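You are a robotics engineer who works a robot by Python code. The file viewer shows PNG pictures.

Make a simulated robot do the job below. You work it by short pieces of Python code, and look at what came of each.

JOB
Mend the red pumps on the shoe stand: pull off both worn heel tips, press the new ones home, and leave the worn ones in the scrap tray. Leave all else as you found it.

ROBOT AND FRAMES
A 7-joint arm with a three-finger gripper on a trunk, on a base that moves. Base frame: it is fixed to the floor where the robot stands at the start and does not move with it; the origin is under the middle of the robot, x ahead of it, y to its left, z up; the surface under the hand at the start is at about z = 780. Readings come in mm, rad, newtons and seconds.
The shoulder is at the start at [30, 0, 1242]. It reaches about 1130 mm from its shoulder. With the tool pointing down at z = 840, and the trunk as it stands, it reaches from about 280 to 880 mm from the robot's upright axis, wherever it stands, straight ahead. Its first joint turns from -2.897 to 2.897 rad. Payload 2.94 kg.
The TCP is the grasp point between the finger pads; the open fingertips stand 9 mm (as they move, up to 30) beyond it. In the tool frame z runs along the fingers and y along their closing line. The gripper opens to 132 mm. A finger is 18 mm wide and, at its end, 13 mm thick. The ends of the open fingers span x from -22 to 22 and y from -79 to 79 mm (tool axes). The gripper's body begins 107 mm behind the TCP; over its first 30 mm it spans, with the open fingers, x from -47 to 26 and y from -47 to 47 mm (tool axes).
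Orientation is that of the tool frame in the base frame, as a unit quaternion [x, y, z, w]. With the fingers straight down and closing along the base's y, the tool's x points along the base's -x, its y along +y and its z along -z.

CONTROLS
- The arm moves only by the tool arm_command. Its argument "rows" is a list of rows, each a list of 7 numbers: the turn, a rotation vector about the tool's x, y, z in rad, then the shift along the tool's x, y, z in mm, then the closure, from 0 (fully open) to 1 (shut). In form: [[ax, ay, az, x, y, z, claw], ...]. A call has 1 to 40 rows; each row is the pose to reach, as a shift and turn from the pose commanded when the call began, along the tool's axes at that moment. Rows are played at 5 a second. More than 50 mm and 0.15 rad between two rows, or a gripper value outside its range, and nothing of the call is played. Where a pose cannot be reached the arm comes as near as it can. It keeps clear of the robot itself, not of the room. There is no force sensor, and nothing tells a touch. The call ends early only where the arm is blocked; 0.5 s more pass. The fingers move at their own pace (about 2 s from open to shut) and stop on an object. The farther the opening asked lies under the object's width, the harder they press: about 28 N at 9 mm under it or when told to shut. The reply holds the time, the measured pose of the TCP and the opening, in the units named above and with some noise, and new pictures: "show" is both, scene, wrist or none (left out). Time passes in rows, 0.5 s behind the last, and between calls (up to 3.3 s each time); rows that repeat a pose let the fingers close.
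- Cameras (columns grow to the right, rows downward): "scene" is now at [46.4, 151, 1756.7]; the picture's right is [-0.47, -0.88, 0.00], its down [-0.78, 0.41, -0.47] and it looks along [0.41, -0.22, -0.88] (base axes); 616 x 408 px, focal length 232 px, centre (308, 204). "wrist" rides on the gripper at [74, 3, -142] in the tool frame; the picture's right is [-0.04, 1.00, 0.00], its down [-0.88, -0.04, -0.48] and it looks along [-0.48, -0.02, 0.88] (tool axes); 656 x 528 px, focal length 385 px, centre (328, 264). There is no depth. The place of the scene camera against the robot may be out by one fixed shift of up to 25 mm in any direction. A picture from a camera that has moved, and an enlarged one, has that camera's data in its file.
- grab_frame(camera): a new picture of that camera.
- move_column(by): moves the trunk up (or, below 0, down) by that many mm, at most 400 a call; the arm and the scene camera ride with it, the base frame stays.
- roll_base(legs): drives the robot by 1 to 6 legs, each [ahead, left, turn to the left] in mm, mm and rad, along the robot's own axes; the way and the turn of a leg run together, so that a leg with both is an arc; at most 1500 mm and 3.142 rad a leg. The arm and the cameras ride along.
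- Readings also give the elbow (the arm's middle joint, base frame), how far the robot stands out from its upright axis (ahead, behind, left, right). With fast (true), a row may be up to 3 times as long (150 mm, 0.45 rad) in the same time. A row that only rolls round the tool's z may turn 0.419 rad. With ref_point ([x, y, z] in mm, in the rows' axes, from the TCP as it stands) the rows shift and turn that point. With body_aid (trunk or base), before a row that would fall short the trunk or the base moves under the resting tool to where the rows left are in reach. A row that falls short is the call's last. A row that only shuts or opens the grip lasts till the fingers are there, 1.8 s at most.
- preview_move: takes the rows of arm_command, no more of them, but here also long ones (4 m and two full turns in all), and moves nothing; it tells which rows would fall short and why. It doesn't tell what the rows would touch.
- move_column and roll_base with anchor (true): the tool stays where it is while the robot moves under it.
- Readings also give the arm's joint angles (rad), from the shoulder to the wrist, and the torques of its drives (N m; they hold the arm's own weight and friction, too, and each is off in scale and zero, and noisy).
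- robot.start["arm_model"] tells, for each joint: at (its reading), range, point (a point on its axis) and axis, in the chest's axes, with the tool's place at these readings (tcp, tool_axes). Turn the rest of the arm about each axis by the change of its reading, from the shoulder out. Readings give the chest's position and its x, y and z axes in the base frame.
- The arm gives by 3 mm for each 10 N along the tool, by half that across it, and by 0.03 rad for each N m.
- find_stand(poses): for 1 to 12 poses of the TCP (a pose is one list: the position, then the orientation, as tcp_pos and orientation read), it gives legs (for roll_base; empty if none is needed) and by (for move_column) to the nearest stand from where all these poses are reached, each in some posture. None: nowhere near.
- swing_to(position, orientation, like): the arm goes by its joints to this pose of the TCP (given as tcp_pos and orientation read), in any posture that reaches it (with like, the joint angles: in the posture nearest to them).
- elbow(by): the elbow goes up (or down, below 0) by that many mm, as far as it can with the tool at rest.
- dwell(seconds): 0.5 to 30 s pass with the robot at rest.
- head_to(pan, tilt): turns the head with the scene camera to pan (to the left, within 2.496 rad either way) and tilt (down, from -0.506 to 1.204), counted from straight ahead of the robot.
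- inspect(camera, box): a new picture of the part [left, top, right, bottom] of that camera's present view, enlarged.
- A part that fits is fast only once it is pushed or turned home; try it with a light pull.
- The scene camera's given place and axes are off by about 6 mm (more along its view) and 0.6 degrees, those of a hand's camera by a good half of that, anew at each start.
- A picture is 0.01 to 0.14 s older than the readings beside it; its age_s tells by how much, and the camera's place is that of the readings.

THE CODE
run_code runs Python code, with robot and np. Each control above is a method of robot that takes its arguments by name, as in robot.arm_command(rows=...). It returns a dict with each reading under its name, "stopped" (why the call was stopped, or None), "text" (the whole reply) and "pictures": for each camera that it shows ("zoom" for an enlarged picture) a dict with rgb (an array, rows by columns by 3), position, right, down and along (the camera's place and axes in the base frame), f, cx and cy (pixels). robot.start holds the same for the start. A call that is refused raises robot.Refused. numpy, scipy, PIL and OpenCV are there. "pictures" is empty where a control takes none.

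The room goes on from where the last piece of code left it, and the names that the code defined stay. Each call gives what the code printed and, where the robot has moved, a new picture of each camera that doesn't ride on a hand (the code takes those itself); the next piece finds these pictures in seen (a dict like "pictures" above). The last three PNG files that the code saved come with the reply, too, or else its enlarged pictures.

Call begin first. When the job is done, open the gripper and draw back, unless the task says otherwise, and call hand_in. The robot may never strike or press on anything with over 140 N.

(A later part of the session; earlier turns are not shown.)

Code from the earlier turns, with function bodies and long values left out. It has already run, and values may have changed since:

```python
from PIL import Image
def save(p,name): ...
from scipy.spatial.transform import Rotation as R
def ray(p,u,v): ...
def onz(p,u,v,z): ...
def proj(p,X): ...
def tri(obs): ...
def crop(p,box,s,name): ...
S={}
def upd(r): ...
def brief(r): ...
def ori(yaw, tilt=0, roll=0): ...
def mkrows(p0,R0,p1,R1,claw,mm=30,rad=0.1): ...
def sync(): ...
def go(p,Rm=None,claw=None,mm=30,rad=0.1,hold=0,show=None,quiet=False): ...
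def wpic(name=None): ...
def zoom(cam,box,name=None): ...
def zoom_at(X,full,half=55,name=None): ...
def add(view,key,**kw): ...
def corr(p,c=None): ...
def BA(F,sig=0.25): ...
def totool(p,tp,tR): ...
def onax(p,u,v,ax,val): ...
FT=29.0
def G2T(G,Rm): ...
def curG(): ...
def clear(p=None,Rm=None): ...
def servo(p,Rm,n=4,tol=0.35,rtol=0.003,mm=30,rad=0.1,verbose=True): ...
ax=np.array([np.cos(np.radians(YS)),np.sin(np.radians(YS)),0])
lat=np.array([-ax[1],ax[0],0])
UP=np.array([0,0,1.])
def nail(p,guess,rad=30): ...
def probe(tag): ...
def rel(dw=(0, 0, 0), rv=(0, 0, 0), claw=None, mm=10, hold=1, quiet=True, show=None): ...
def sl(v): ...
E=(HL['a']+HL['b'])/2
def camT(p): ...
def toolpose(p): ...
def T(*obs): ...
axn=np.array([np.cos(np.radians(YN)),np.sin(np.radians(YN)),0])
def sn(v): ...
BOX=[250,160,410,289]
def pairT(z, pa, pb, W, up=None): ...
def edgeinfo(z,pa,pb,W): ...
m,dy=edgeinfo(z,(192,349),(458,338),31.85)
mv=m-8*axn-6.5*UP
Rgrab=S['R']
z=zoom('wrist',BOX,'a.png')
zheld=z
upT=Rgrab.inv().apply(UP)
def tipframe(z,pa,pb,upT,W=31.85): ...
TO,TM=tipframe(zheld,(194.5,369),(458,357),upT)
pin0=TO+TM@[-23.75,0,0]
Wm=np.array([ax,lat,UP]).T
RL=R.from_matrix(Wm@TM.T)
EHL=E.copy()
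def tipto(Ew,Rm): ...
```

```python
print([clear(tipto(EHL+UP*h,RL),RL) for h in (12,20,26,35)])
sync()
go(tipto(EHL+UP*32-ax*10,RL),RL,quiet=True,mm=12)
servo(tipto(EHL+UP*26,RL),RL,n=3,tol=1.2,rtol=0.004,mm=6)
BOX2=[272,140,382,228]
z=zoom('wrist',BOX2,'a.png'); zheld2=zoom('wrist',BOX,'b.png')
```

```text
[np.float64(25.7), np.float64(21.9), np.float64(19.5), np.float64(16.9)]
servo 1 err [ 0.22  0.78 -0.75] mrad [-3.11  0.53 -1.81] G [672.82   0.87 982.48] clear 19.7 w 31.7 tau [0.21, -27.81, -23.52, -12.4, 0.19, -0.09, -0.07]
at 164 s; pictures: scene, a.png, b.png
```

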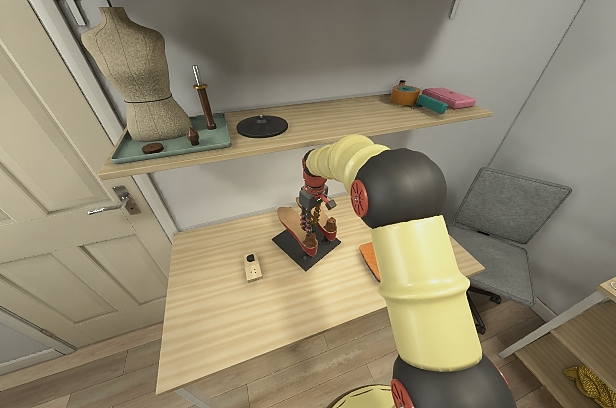

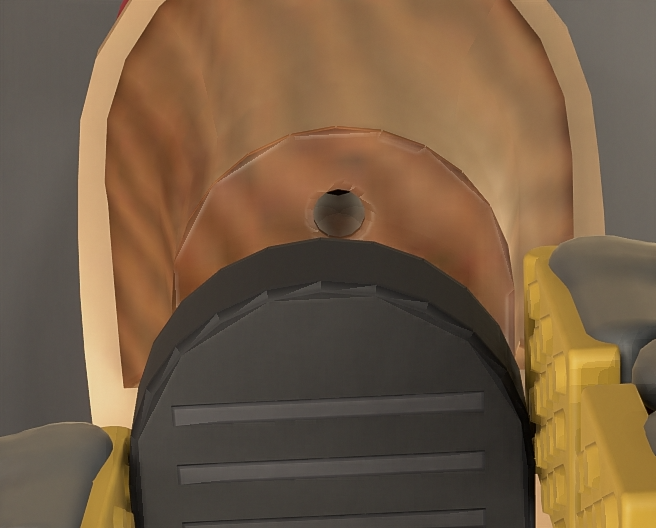

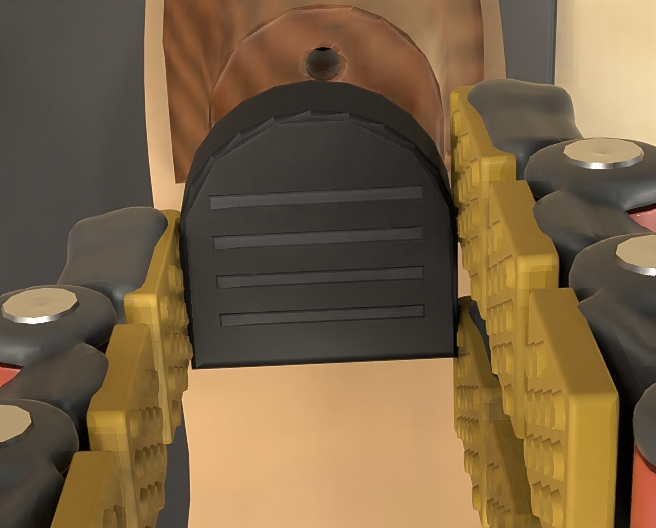

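```python
from PIL import ImageDraw
def holeoff(z,uv,h):
    zt=camT(z); o,d=ray(zt,*uv); up=TM[:,2]; p0=TO+TM@[-23.75,0,-h]
    X=o+d*((p0-o)@up)/(d@up); return TM.T@(X-p0)
def outline(r=15.8):
    pts=[(0,-r),(-15.85,-r)]+[(-15.85-r*np.sin(t),-r*np.cos(t)) for t in np.linspace(0,np.pi,13)[1:]]+[(0,r),(0,-r)]
    return np.array(pts)
def overlay(z,h,off=(0,0),name='o.png',s=2):
    zt=camT(z); im=Image.fromarray(np.asarray(z['rgb']).astype(np.uint8)); 
    im=im.point(lambda v:int(255*(v/255)**0.75)).resize((im.width*s,im.height*s),Image.BICUBIC); dr=ImageDraw.Draw(im)
    def pp(x,y,zz): return tuple(proj(zt,TO+TM@[x,y,zz])*s)
    for x,y in outline():
        u,v=pp(x+off[0],y+off[1],-h); dr.ellipse([u-2,v-2,u+2,v+2],fill=(0,255,0))
        u,v=pp(x,y,0); dr.ellipse([u-2,v-2,u+2,v+2],fill=(0,200,255))
    for t in np.linspace(0,2*np.pi,16):
        u,v=pp(-23.75+off[0]+2.4*np.cos(t),off[1]+2.4*np.sin(t),-h); dr.ellipse([u-1,v-1,u+1,v+1],fill=(0,255,0))
    im.crop((100*s,0,560*s,528*s)).save(name)
h=(S['p']+S['R'].apply(TO))[2]-950.7; print(h)
for hh in (h-1,h,h+1): print(holeoff(z,(339,213.5),hh))
off=holeoff(z,(339,213.5),h); overlay(z,h,off[:2],'a.png')
rel(off[0]*ax+off[1]*lat-(h-13)*UP,mm=4,hold=2)
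z=zoom('wrist',BOX2); h=(S['p']+S['R'].apply(TO))[2]-950.7; print(h); overlay(z,h,name='b.png')
```

```text
26.770049412362027
[-1.09  1.14  0.  ]
[-0.74  1.14 -0.  ]
[-0.38  1.13  0.  ]
G [673.13   2.42 968.88] w 31.7 tau [-0.26, -27.47, -24.49, -12.16, 0.1, 0.01, 0.02] clear 25.3
13.164456845963741
at 165 s; pictures: scene, a.png, b.png
```

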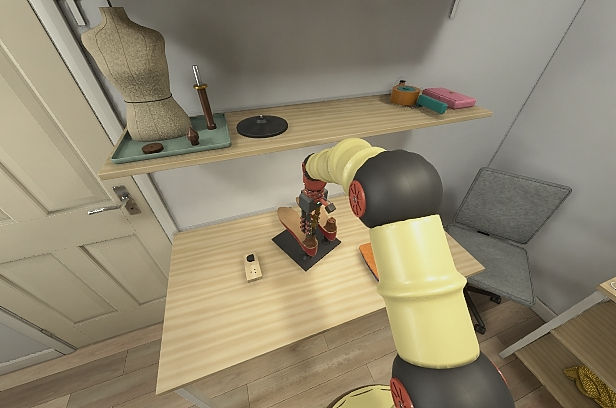

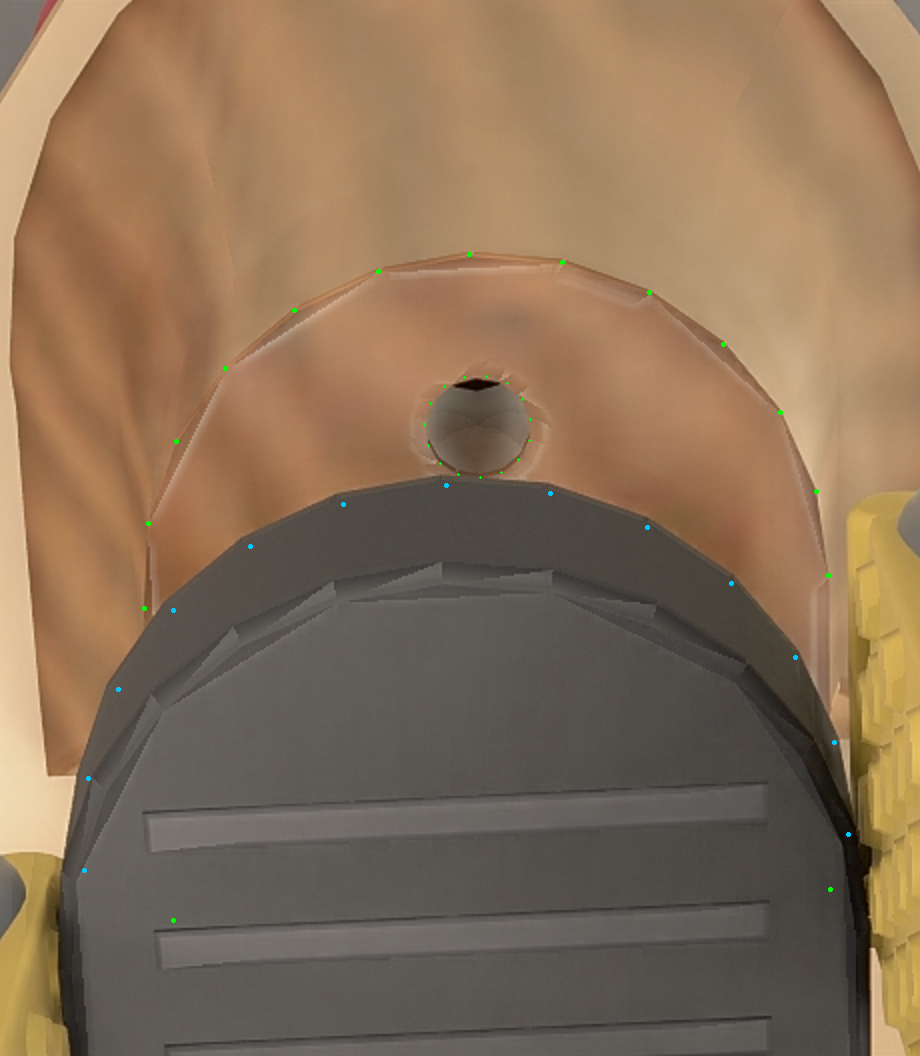

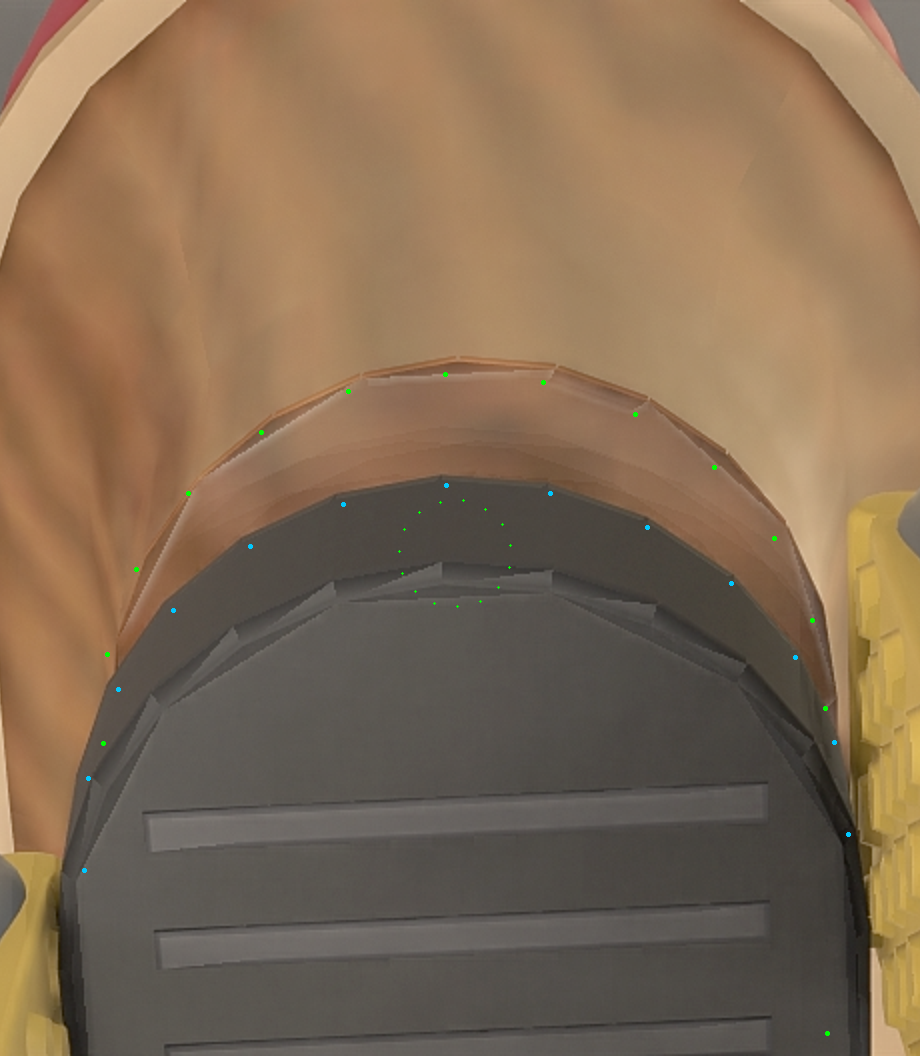

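```python
def hnow(): return (S['p']+S['R'].apply(TO))[2]-950.7
rel(-0.7*ax+0.6*lat-2.5*UP,mm=2,hold=2)
z=zoom('wrist',BOX2); h=hnow(); print(h); overlay(z,h,name='a.png')
```

```text
G [671.83   1.62 966.18] w 31.7 tau [-0.45, -28.74, -24.36, -11.96, 0.09, 0.12, 0.08] clear 27.8
10.464456845963696
at 166 s; pictures: scene, a.png
```

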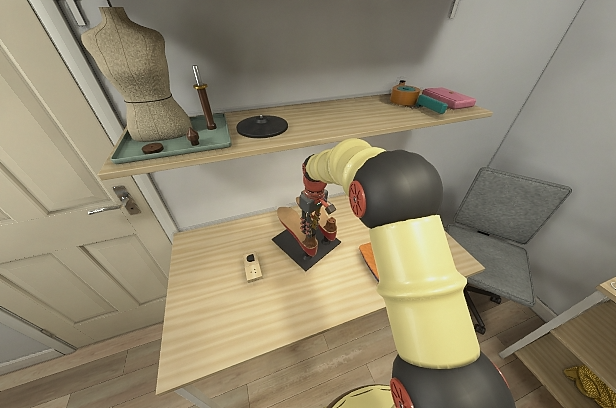

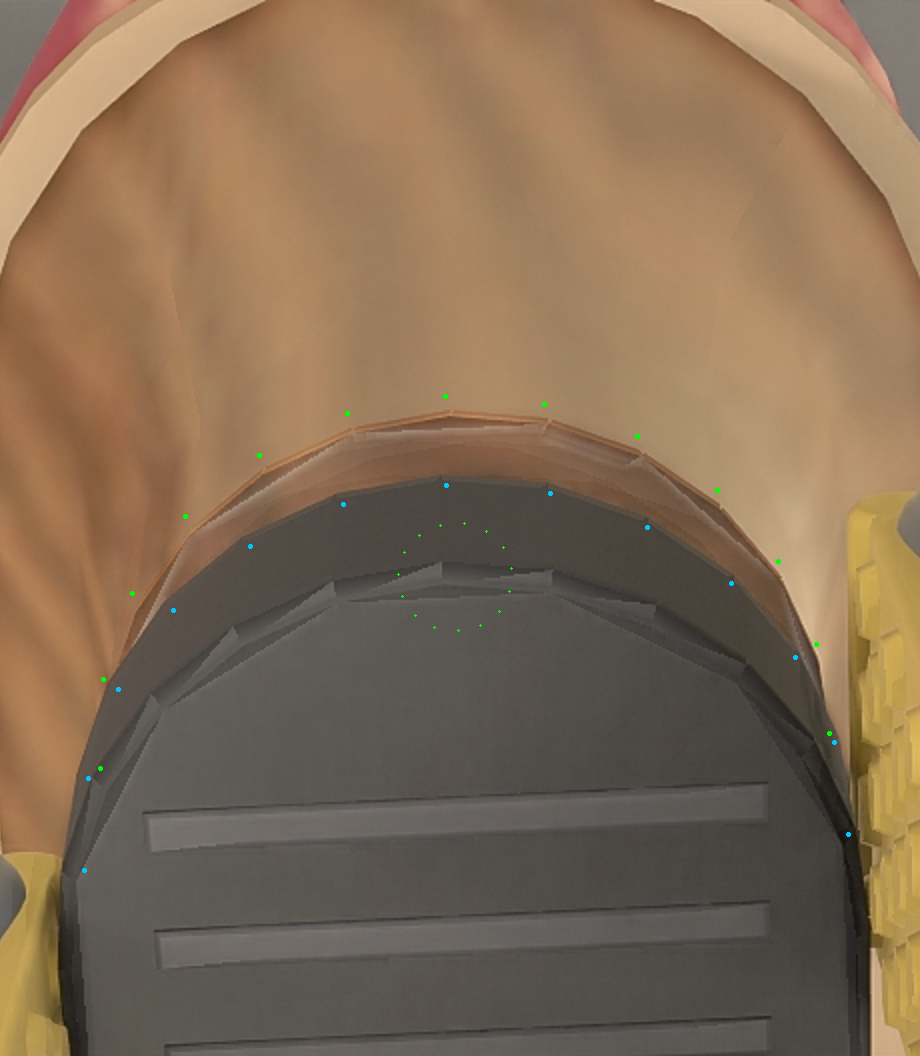

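```python
rel(0.6*ax+0.15*lat-1.5*UP,mm=2,hold=2); print(hnow())
z=zoom('wrist',BOX2); overlay(z,hnow(),name='a.png')
for i in range(3):
    rel(-1.5*UP,mm=1,hold=1); print(hnow())
z=zoom('wrist',BOX2); overlay(z,hnow(),name='b.png')
r=robot.inspect(camera='scene',box=[285,210,335,260]); save(r['pictures']['zoom'],'c.png')
```

```text
G [672.53   2.42 964.88] w 31.7 tau [0.04, -27.98, -23.68, -12.27, 0.16, 0.02, -0.03] clear 27.9
9.164456845963741
G [673.23   4.02 961.78] w 31.7 tau [0.57, -28.25, -24.4, -12.04, 0.09, -0.02, 0.06] clear 28.9
6.064456845963832
G [671.6    3.43 962.98] w 31.7 tau [-0.16, -26.88, -24.04, -11.81, 0.45, 0.32, 0.08] clear 29.5
7.276278734141897
G [671.89   2.74 961.38] w 31.7 tau [-0.05, -25.34, -21.43, -9.83, 0.49, 1.44, 0.0] clear 30.9
5.688594189472269
at 169 s; pictures: scene, a.png, b.png, c.png
```

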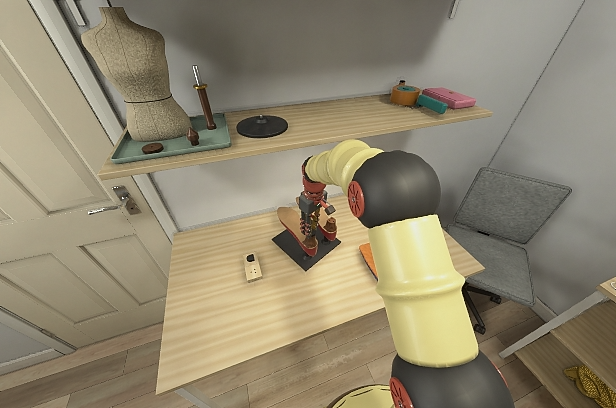

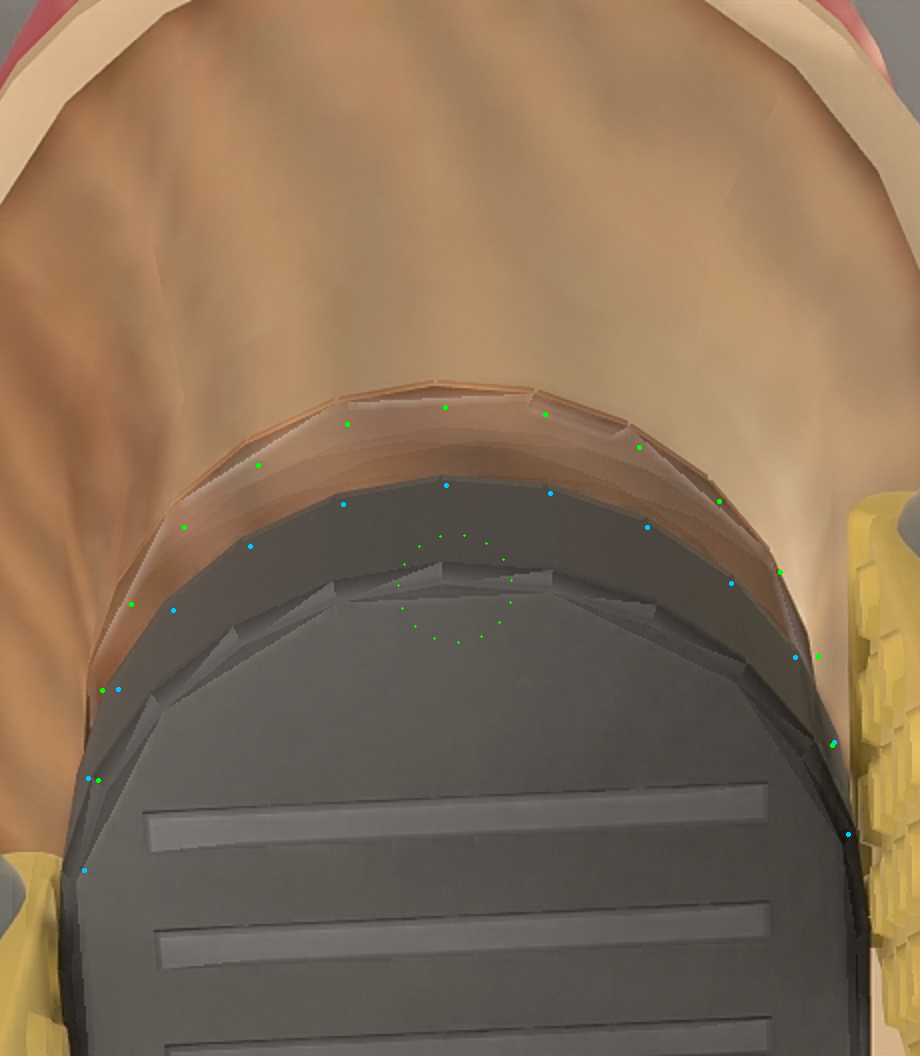

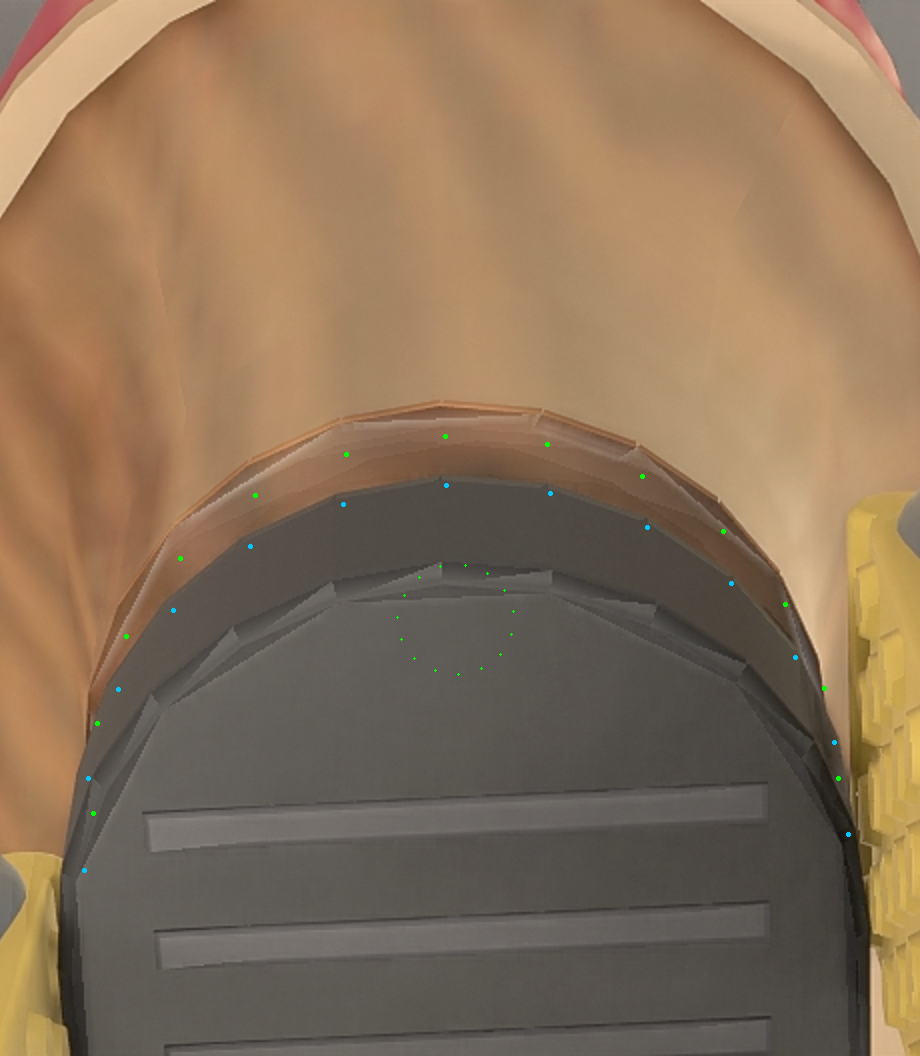

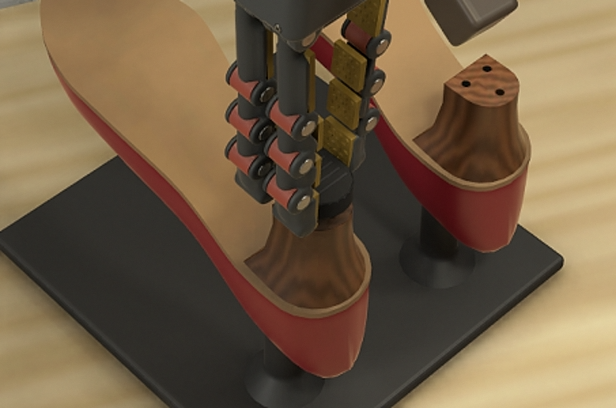

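```python
AM=robot.start['arm_model']
def fk(q):
    Rm=R.identity(); t=np.zeros(3); pts=[];axs=[]
    for i in range(7):
        p=Rm.apply(AM['point'][i])+t; a=Rm.apply(AM['axis'][i]); pts.append(p);axs.append(a)
        dR=R.from_rotvec(a*(q[i]-AM['at'][i])); Rm=dR*Rm; t=dR.apply(t-p)+p
    tcp=Rm.apply(AM['tcp'])+t; zt=Rm.apply(AM['tool_axes'][2])
    return np.array(pts),np.array(axs),tcp+zt*FT
def force(tau0,n=1):
    taus=[S['r']['joint torques']]+[upd(robot.dwell(seconds=0.5))['joint torques'] for _ in range(n-1)]
    pts,axs,g=fk(S['r']['joint angles']); J=np.cross(axs,(g-pts)/1000)
    d=np.mean(taus,0)-tau0; wt=1/np.array([0.6,0.6,0.5,0.4,0.12,0.12,0.1])
    Fv=-np.linalg.lstsq(J*wt[:,None],d*wt,rcond=None)[0]
    return sl(Fv).round(1)   # force on the tool: along shoe, lateral, up
tau0=np.array([0,-27.9,-24.1,-12.1,0.13,0.02,0.02])
print(force(tau0,3),hnow())
rel(0.5*ax-1.2*UP,mm=1,hold=2); print(hnow(),force(tau0,2))
z=zoom('wrist',BOX2); overlay(z,hnow(),name='a.png')
rel(-1.5*UP,mm=1,hold=2); print(hnow(),force(tau0,2))
z=zoom('wrist',BOX2); overlay(z,hnow(),name='b.png')
r=robot.inspect(camera='scene',box=[295,222,329,250]); save(r['pictures']['zoom'],'c.png')
```

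```text
[ 2.7 -2.8  1.5] 3.912026907449331
G [673.94   2.95 959.38] w 31.7 tau [-0.49, -25.34, -21.18, -10.22, 0.32, 1.2, 0.01] clear 30.9
3.7120269074492853 [ 2.4 -2.5  2.4]
G [673.14   4.25 959.28] w 31.7 tau [-0.33, -25.05, -20.76, -9.31, 0.26, 1.03, 0.06] clear 31.5
3.611354887469929 [ 2.3 -2.2  3.6]
at 173 s; pictures: scene, a.png, b.png, c.png
```

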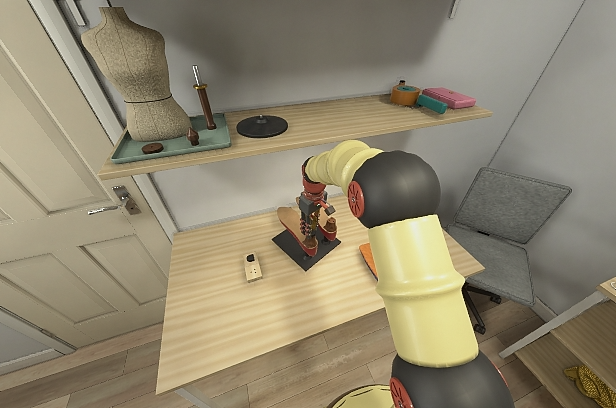

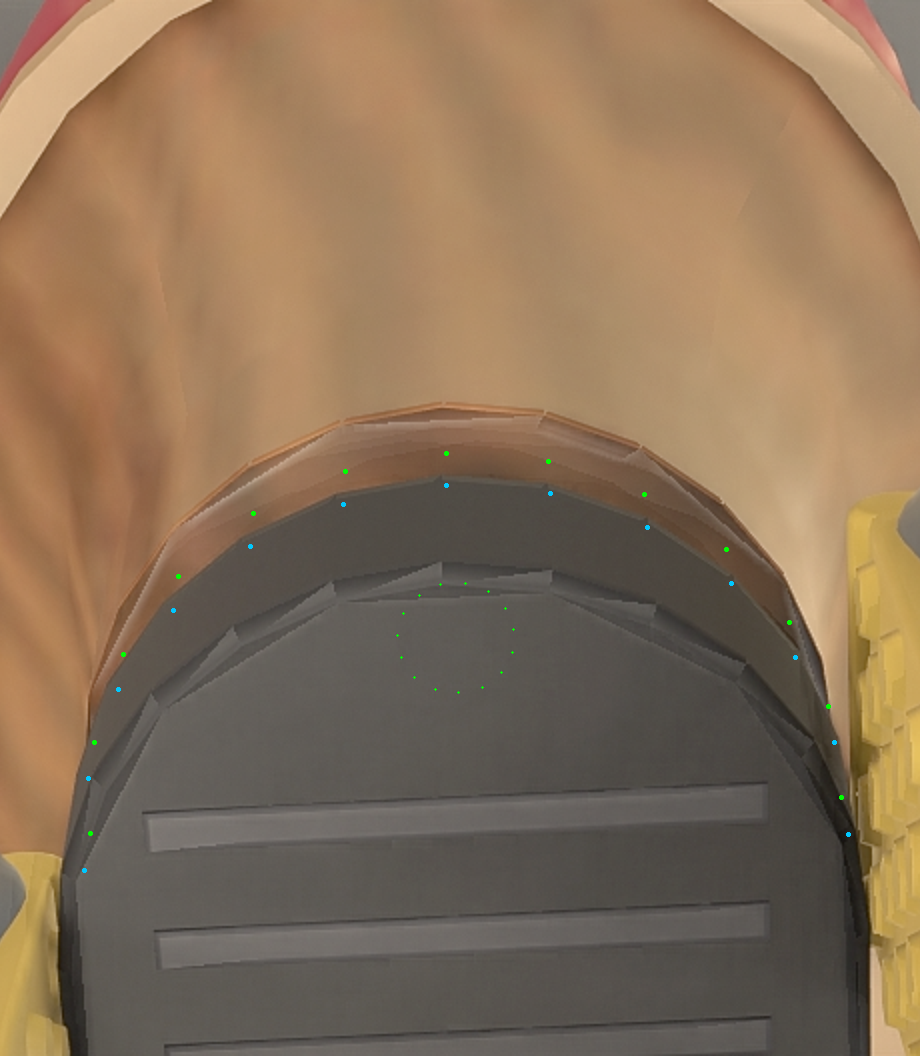

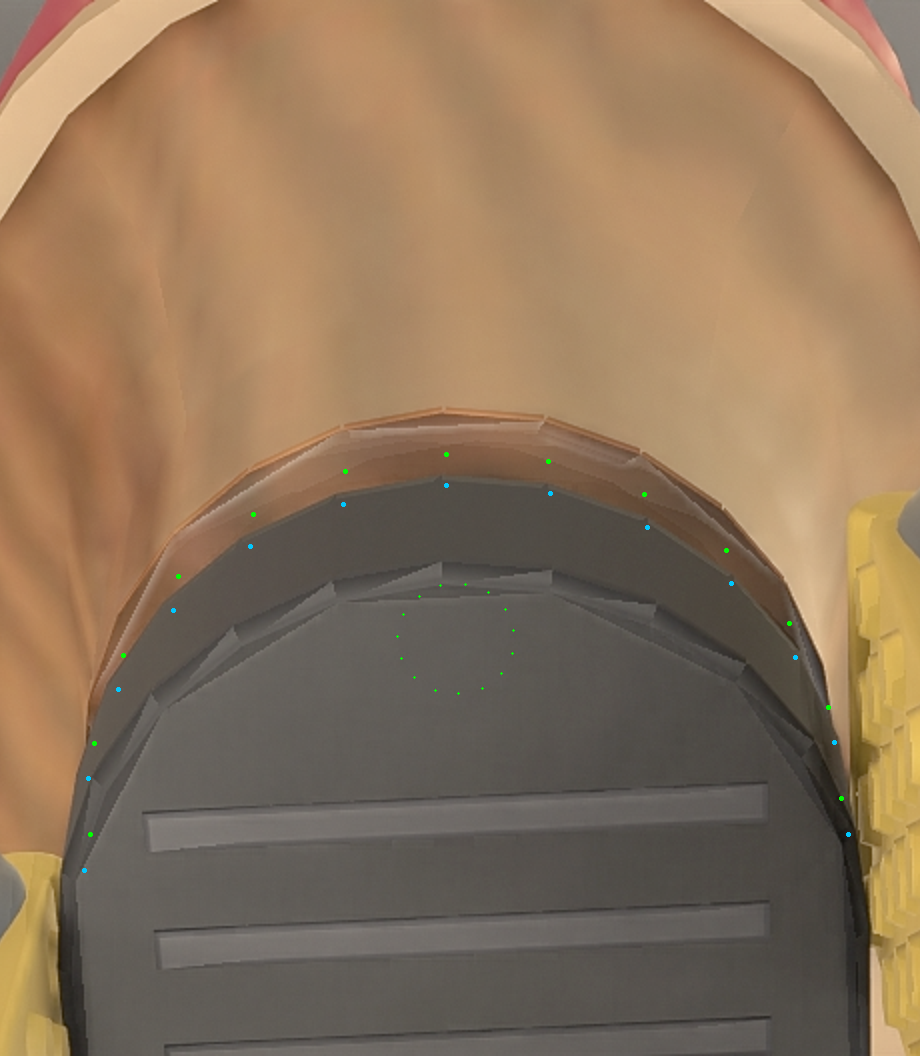

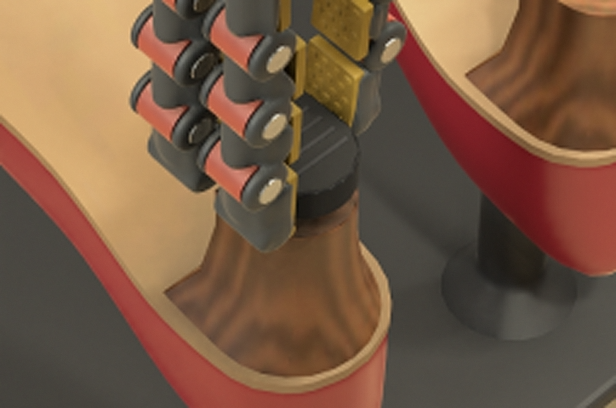

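```python
rel(0.5*ax-0.8*lat-1.5*UP,mm=1,hold=2); print(hnow(),force(tau0,2))
z=zoom('wrist',BOX2); overlay(z,hnow(),name='a.png')
rel(-2*UP,mm=1,hold=2); print(hnow(),force(tau0,2))
z=zoom('wrist',BOX2); overlay(z,hnow(),name='b.png')
```

```text
G [672.77   3.59 959.28] w 31.7 tau [0.87, -24.26, -20.61, -10.04, -0.06, 0.34, -0.02] clear 31.2
3.593332297539746 [0.8 0.6 5.5]
G [672.82   2.07 958.28] w 31.7 tau [-0.16, -23.22, -19.91, -9.71, 0.06, -0.21, -0.03] clear 31.4
2.5700494123620956 [-1.1  0.6  7.6]
at 176 s; pictures: scene, a.png, b.png
```

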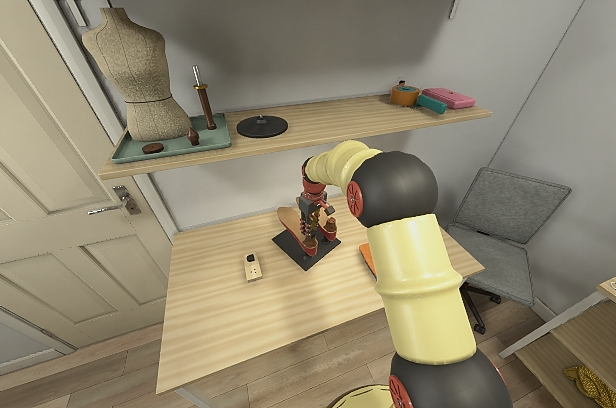

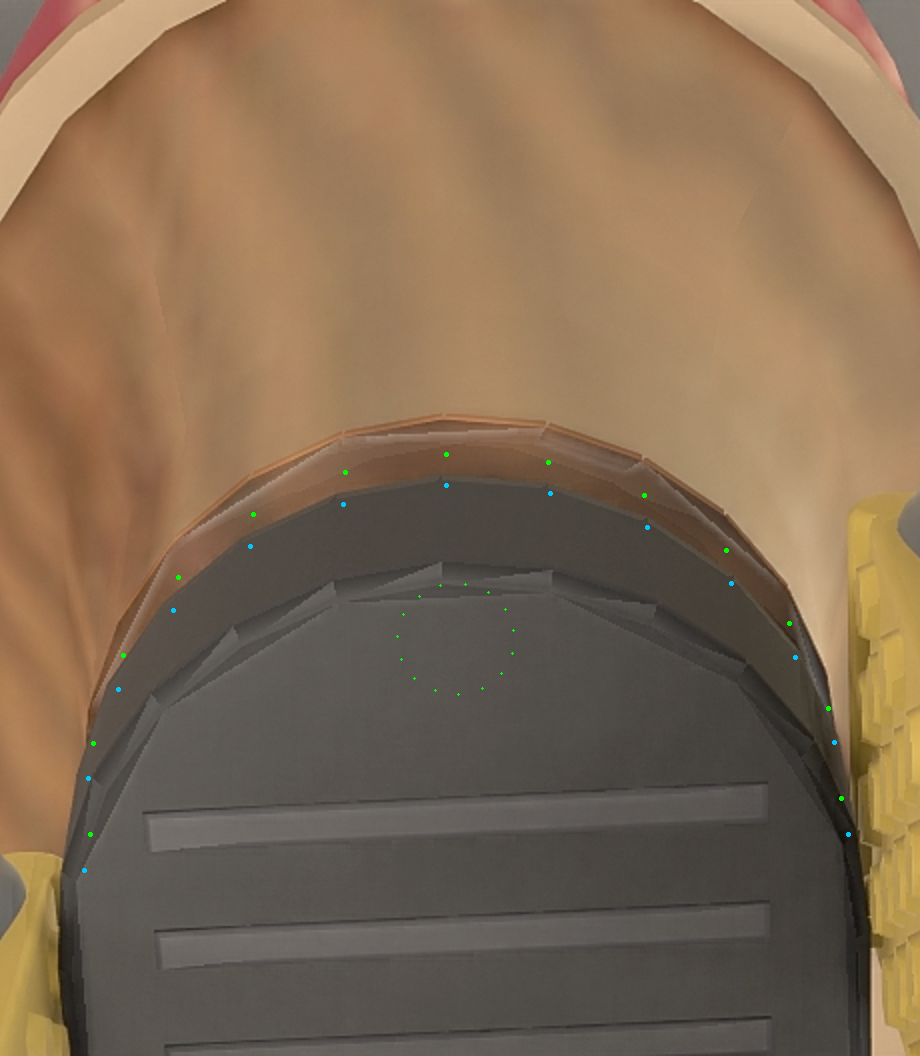

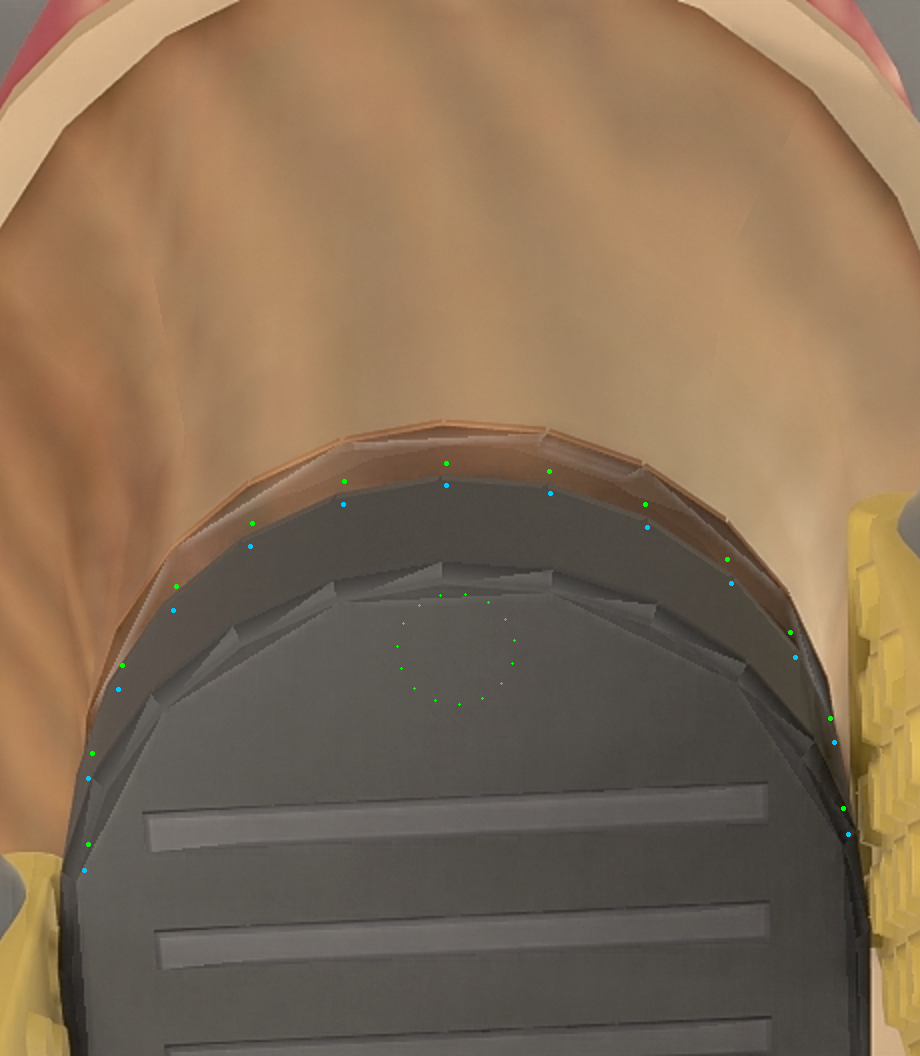

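```python
for i,n in enumerate('abc'):
    rel(-3*UP,mm=1,hold=2); f=force(tau0,2); print(hnow(),f)
    z=zoom('wrist',BOX2); overlay(z,hnow(),name=n+'.png')
    if f[2]>25: break
```

```text
G [671.9    3.63 958.08] w 31.7 tau [0.64, -19.85, -18.08, -8.55, -0.27, -0.31, 0.0] clear 32.1
2.2755821680560757 [-1.2  2.1 12.1]
G [672.8    1.93 956.28] w 31.7 tau [1.13, -19.67, -16.61, -8.02, -0.27, -0.71, -0.06] clear 32.6
0.5755821680561439 [-2.2  3.  14.3]
G [673.52   4.37 951.88] w 31.7 tau [0.39, -20.74, -17.94, -8.63, 0.04, -0.46, -0.02] clear 34.8
-3.8299505876379953 [-2.   1.3 12.2]
at 181 s; pictures: scene, a.png, b.png, c.png
```

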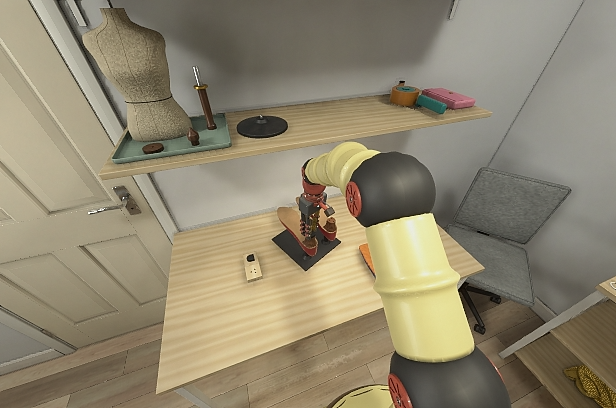

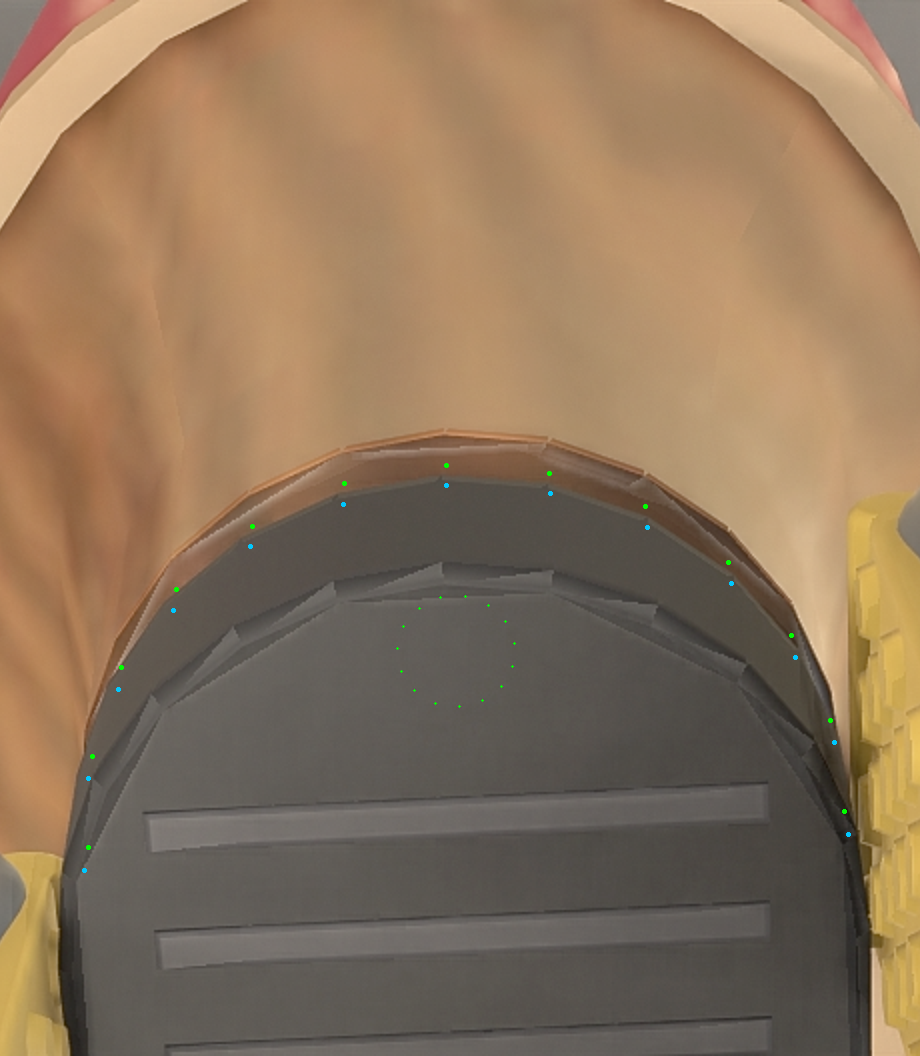

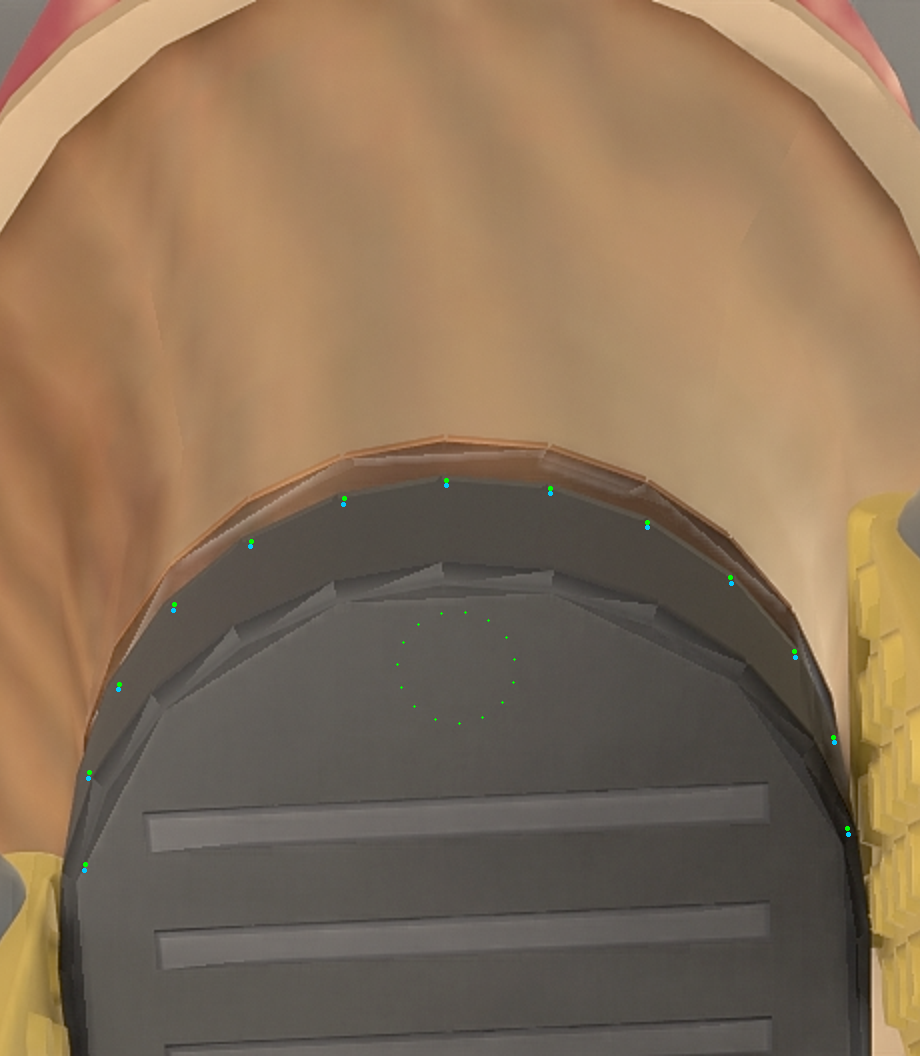

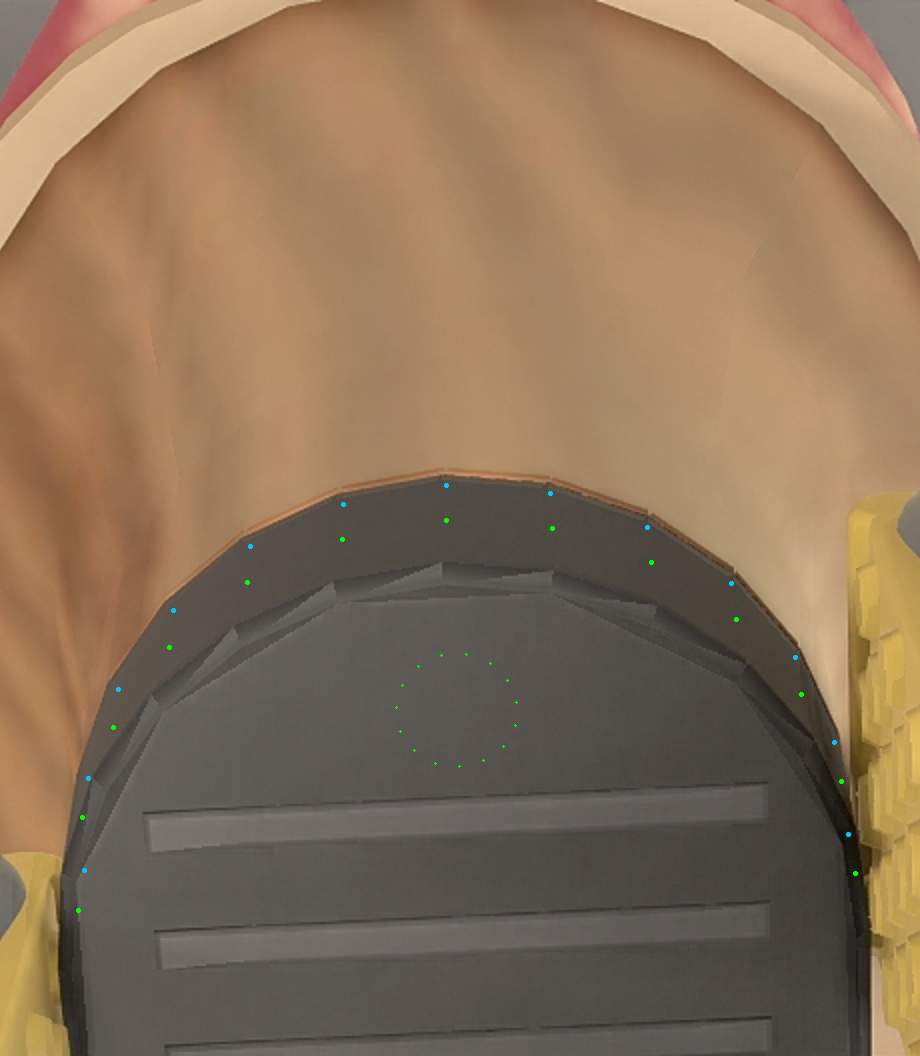

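```python
for i,n in enumerate('abc'):
    rel(-3*UP-0.3*ax+0.2*lat,mm=1,hold=2); f=force(tau0,2); print(hnow(),f)
    z=zoom('wrist',BOX2); overlay(z,0,name=n+'.png')
    if f[2]>25: break
```

```text
G [673.52   4.37 951.78] w 31.7 tau [1.36, -16.48, -14.18, -6.37, -0.34, -0.73, -0.11] clear 34.9
-3.9064773421696373 [-2.3  3.2 19. ]
G [673.55   4.34 951.68] w 31.7 tau [1.18, -12.19, -9.83, -3.68, -0.36, -0.65, -0.1] clear 35.9
-3.9882113039204796 [-2.9  3.1 26.2]
at 185 s; pictures: scene, a.png, b.png
```

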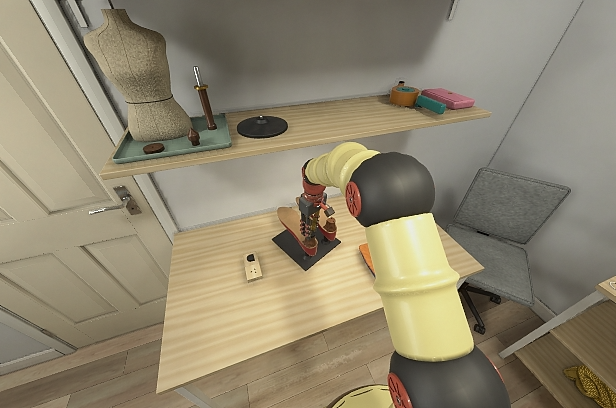

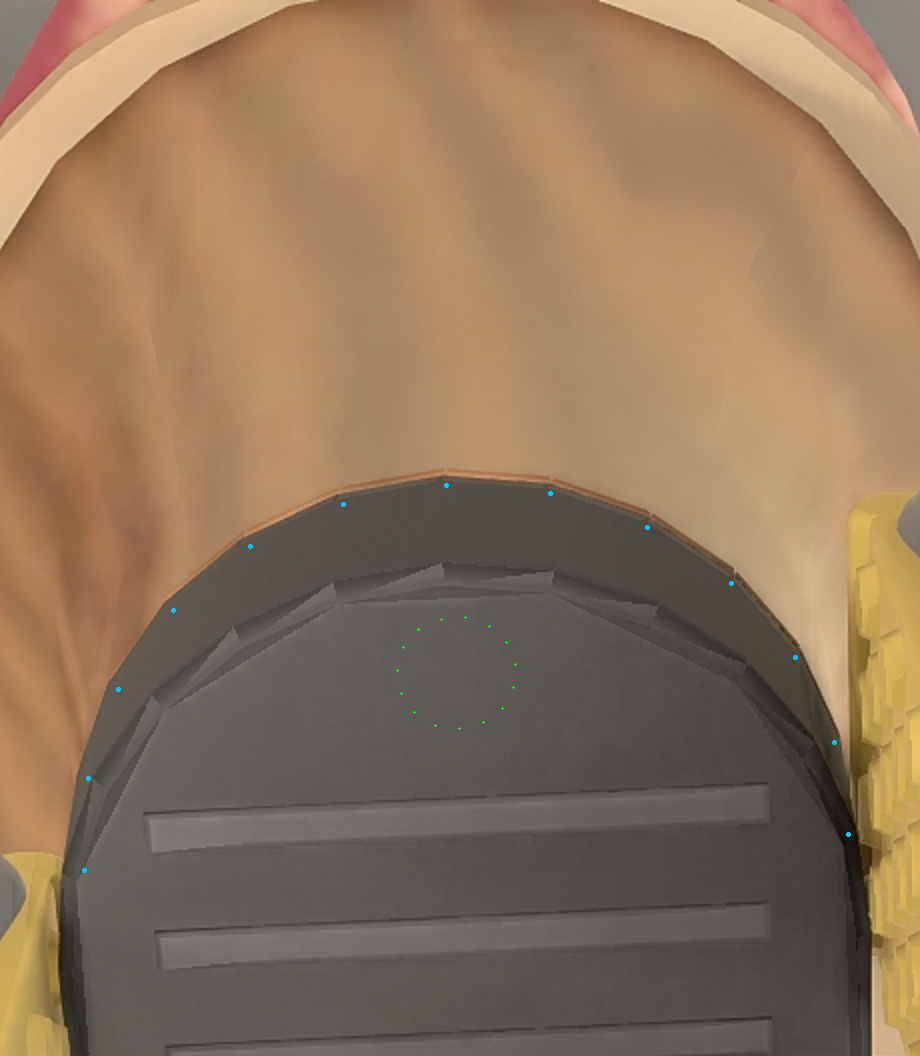

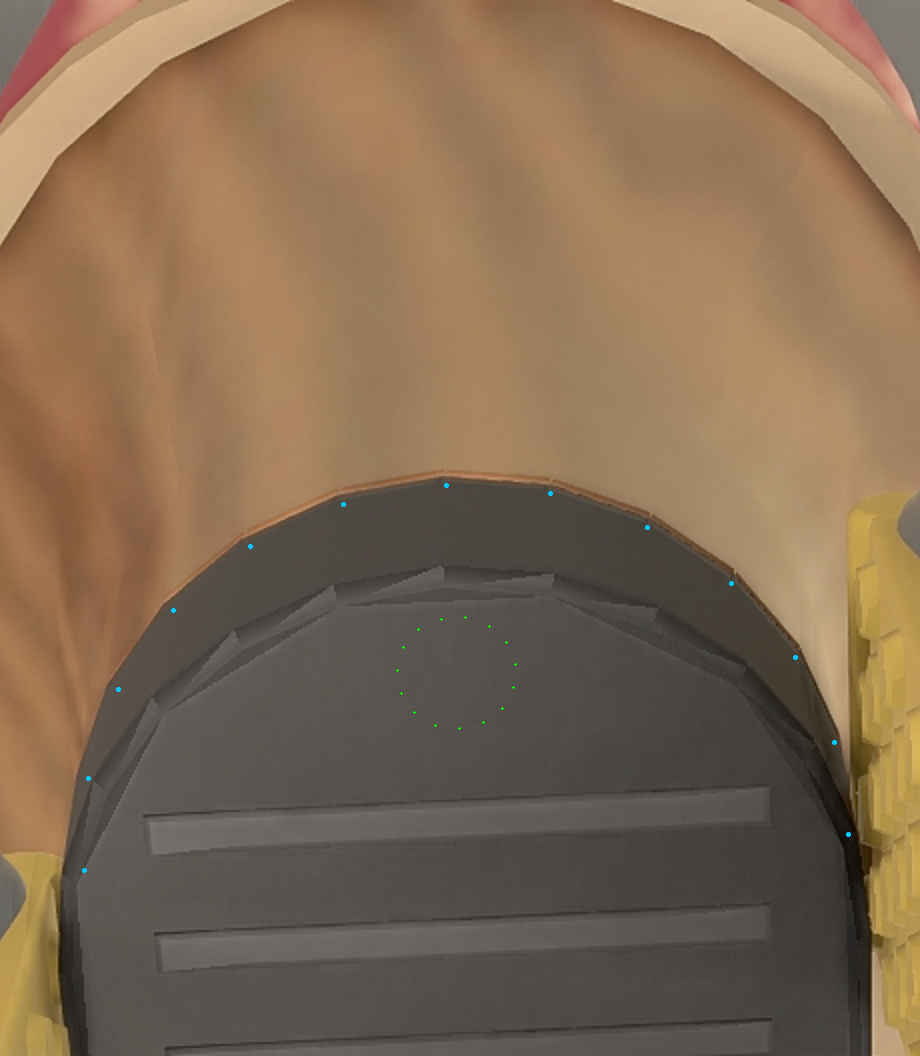

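```python
rel(7*UP,mm=2,hold=1); f=force(tau0,2); print(f)
for i in range(5):
    rel(2*UP,mm=1,hold=1); f=force(tau0,2); print(f)
    if f[2]<-3.5: break
z=zoom('wrist',BOX2); overlay(z,0,name='a.png')
```

```text
G [673.53   4.4  951.69] w 31.7 tau [0.36, -20.34, -15.82, -7.19, -0.47, -0.19, 0.08] clear 35.9
[ 0.   1.8 13.4]
G [673.54   4.35 951.68] w 31.7 tau [-0.42, -22.92, -19.24, -8.94, 0.13, -0.15, -0.05] clear 35.9
[-1.2  0.2  9. ]
G [673.64   4.35 951.68] w 31.7 tau [-0.47, -24.82, -20.64, -9.81, 0.23, 0.04, -0.02] clear 35.8
[-0.3 -0.4  5.5]
G [673.57   4.39 951.68] w 31.7 tau [1.7, -26.83, -22.17, -10.4, -0.24, 0.44, -0.07] clear 35.4
[2.4 1.  1.7]
G [673.57   4.39 951.78] w 31.7 tau [0.49, -29.95, -24.31, -12.31, -0.11, 0.51, 0.02] clear 35.3
[ 1.9 -0.4 -3.5]
G [673.53   4.4  951.79] w 31.7 tau [0.84, -32.33, -26.27, -12.41, -0.05, 1.15, -0.04] clear 35.8
[ 4.7 -1.4 -7.6]
at 192 s; pictures: scene, a.png
```

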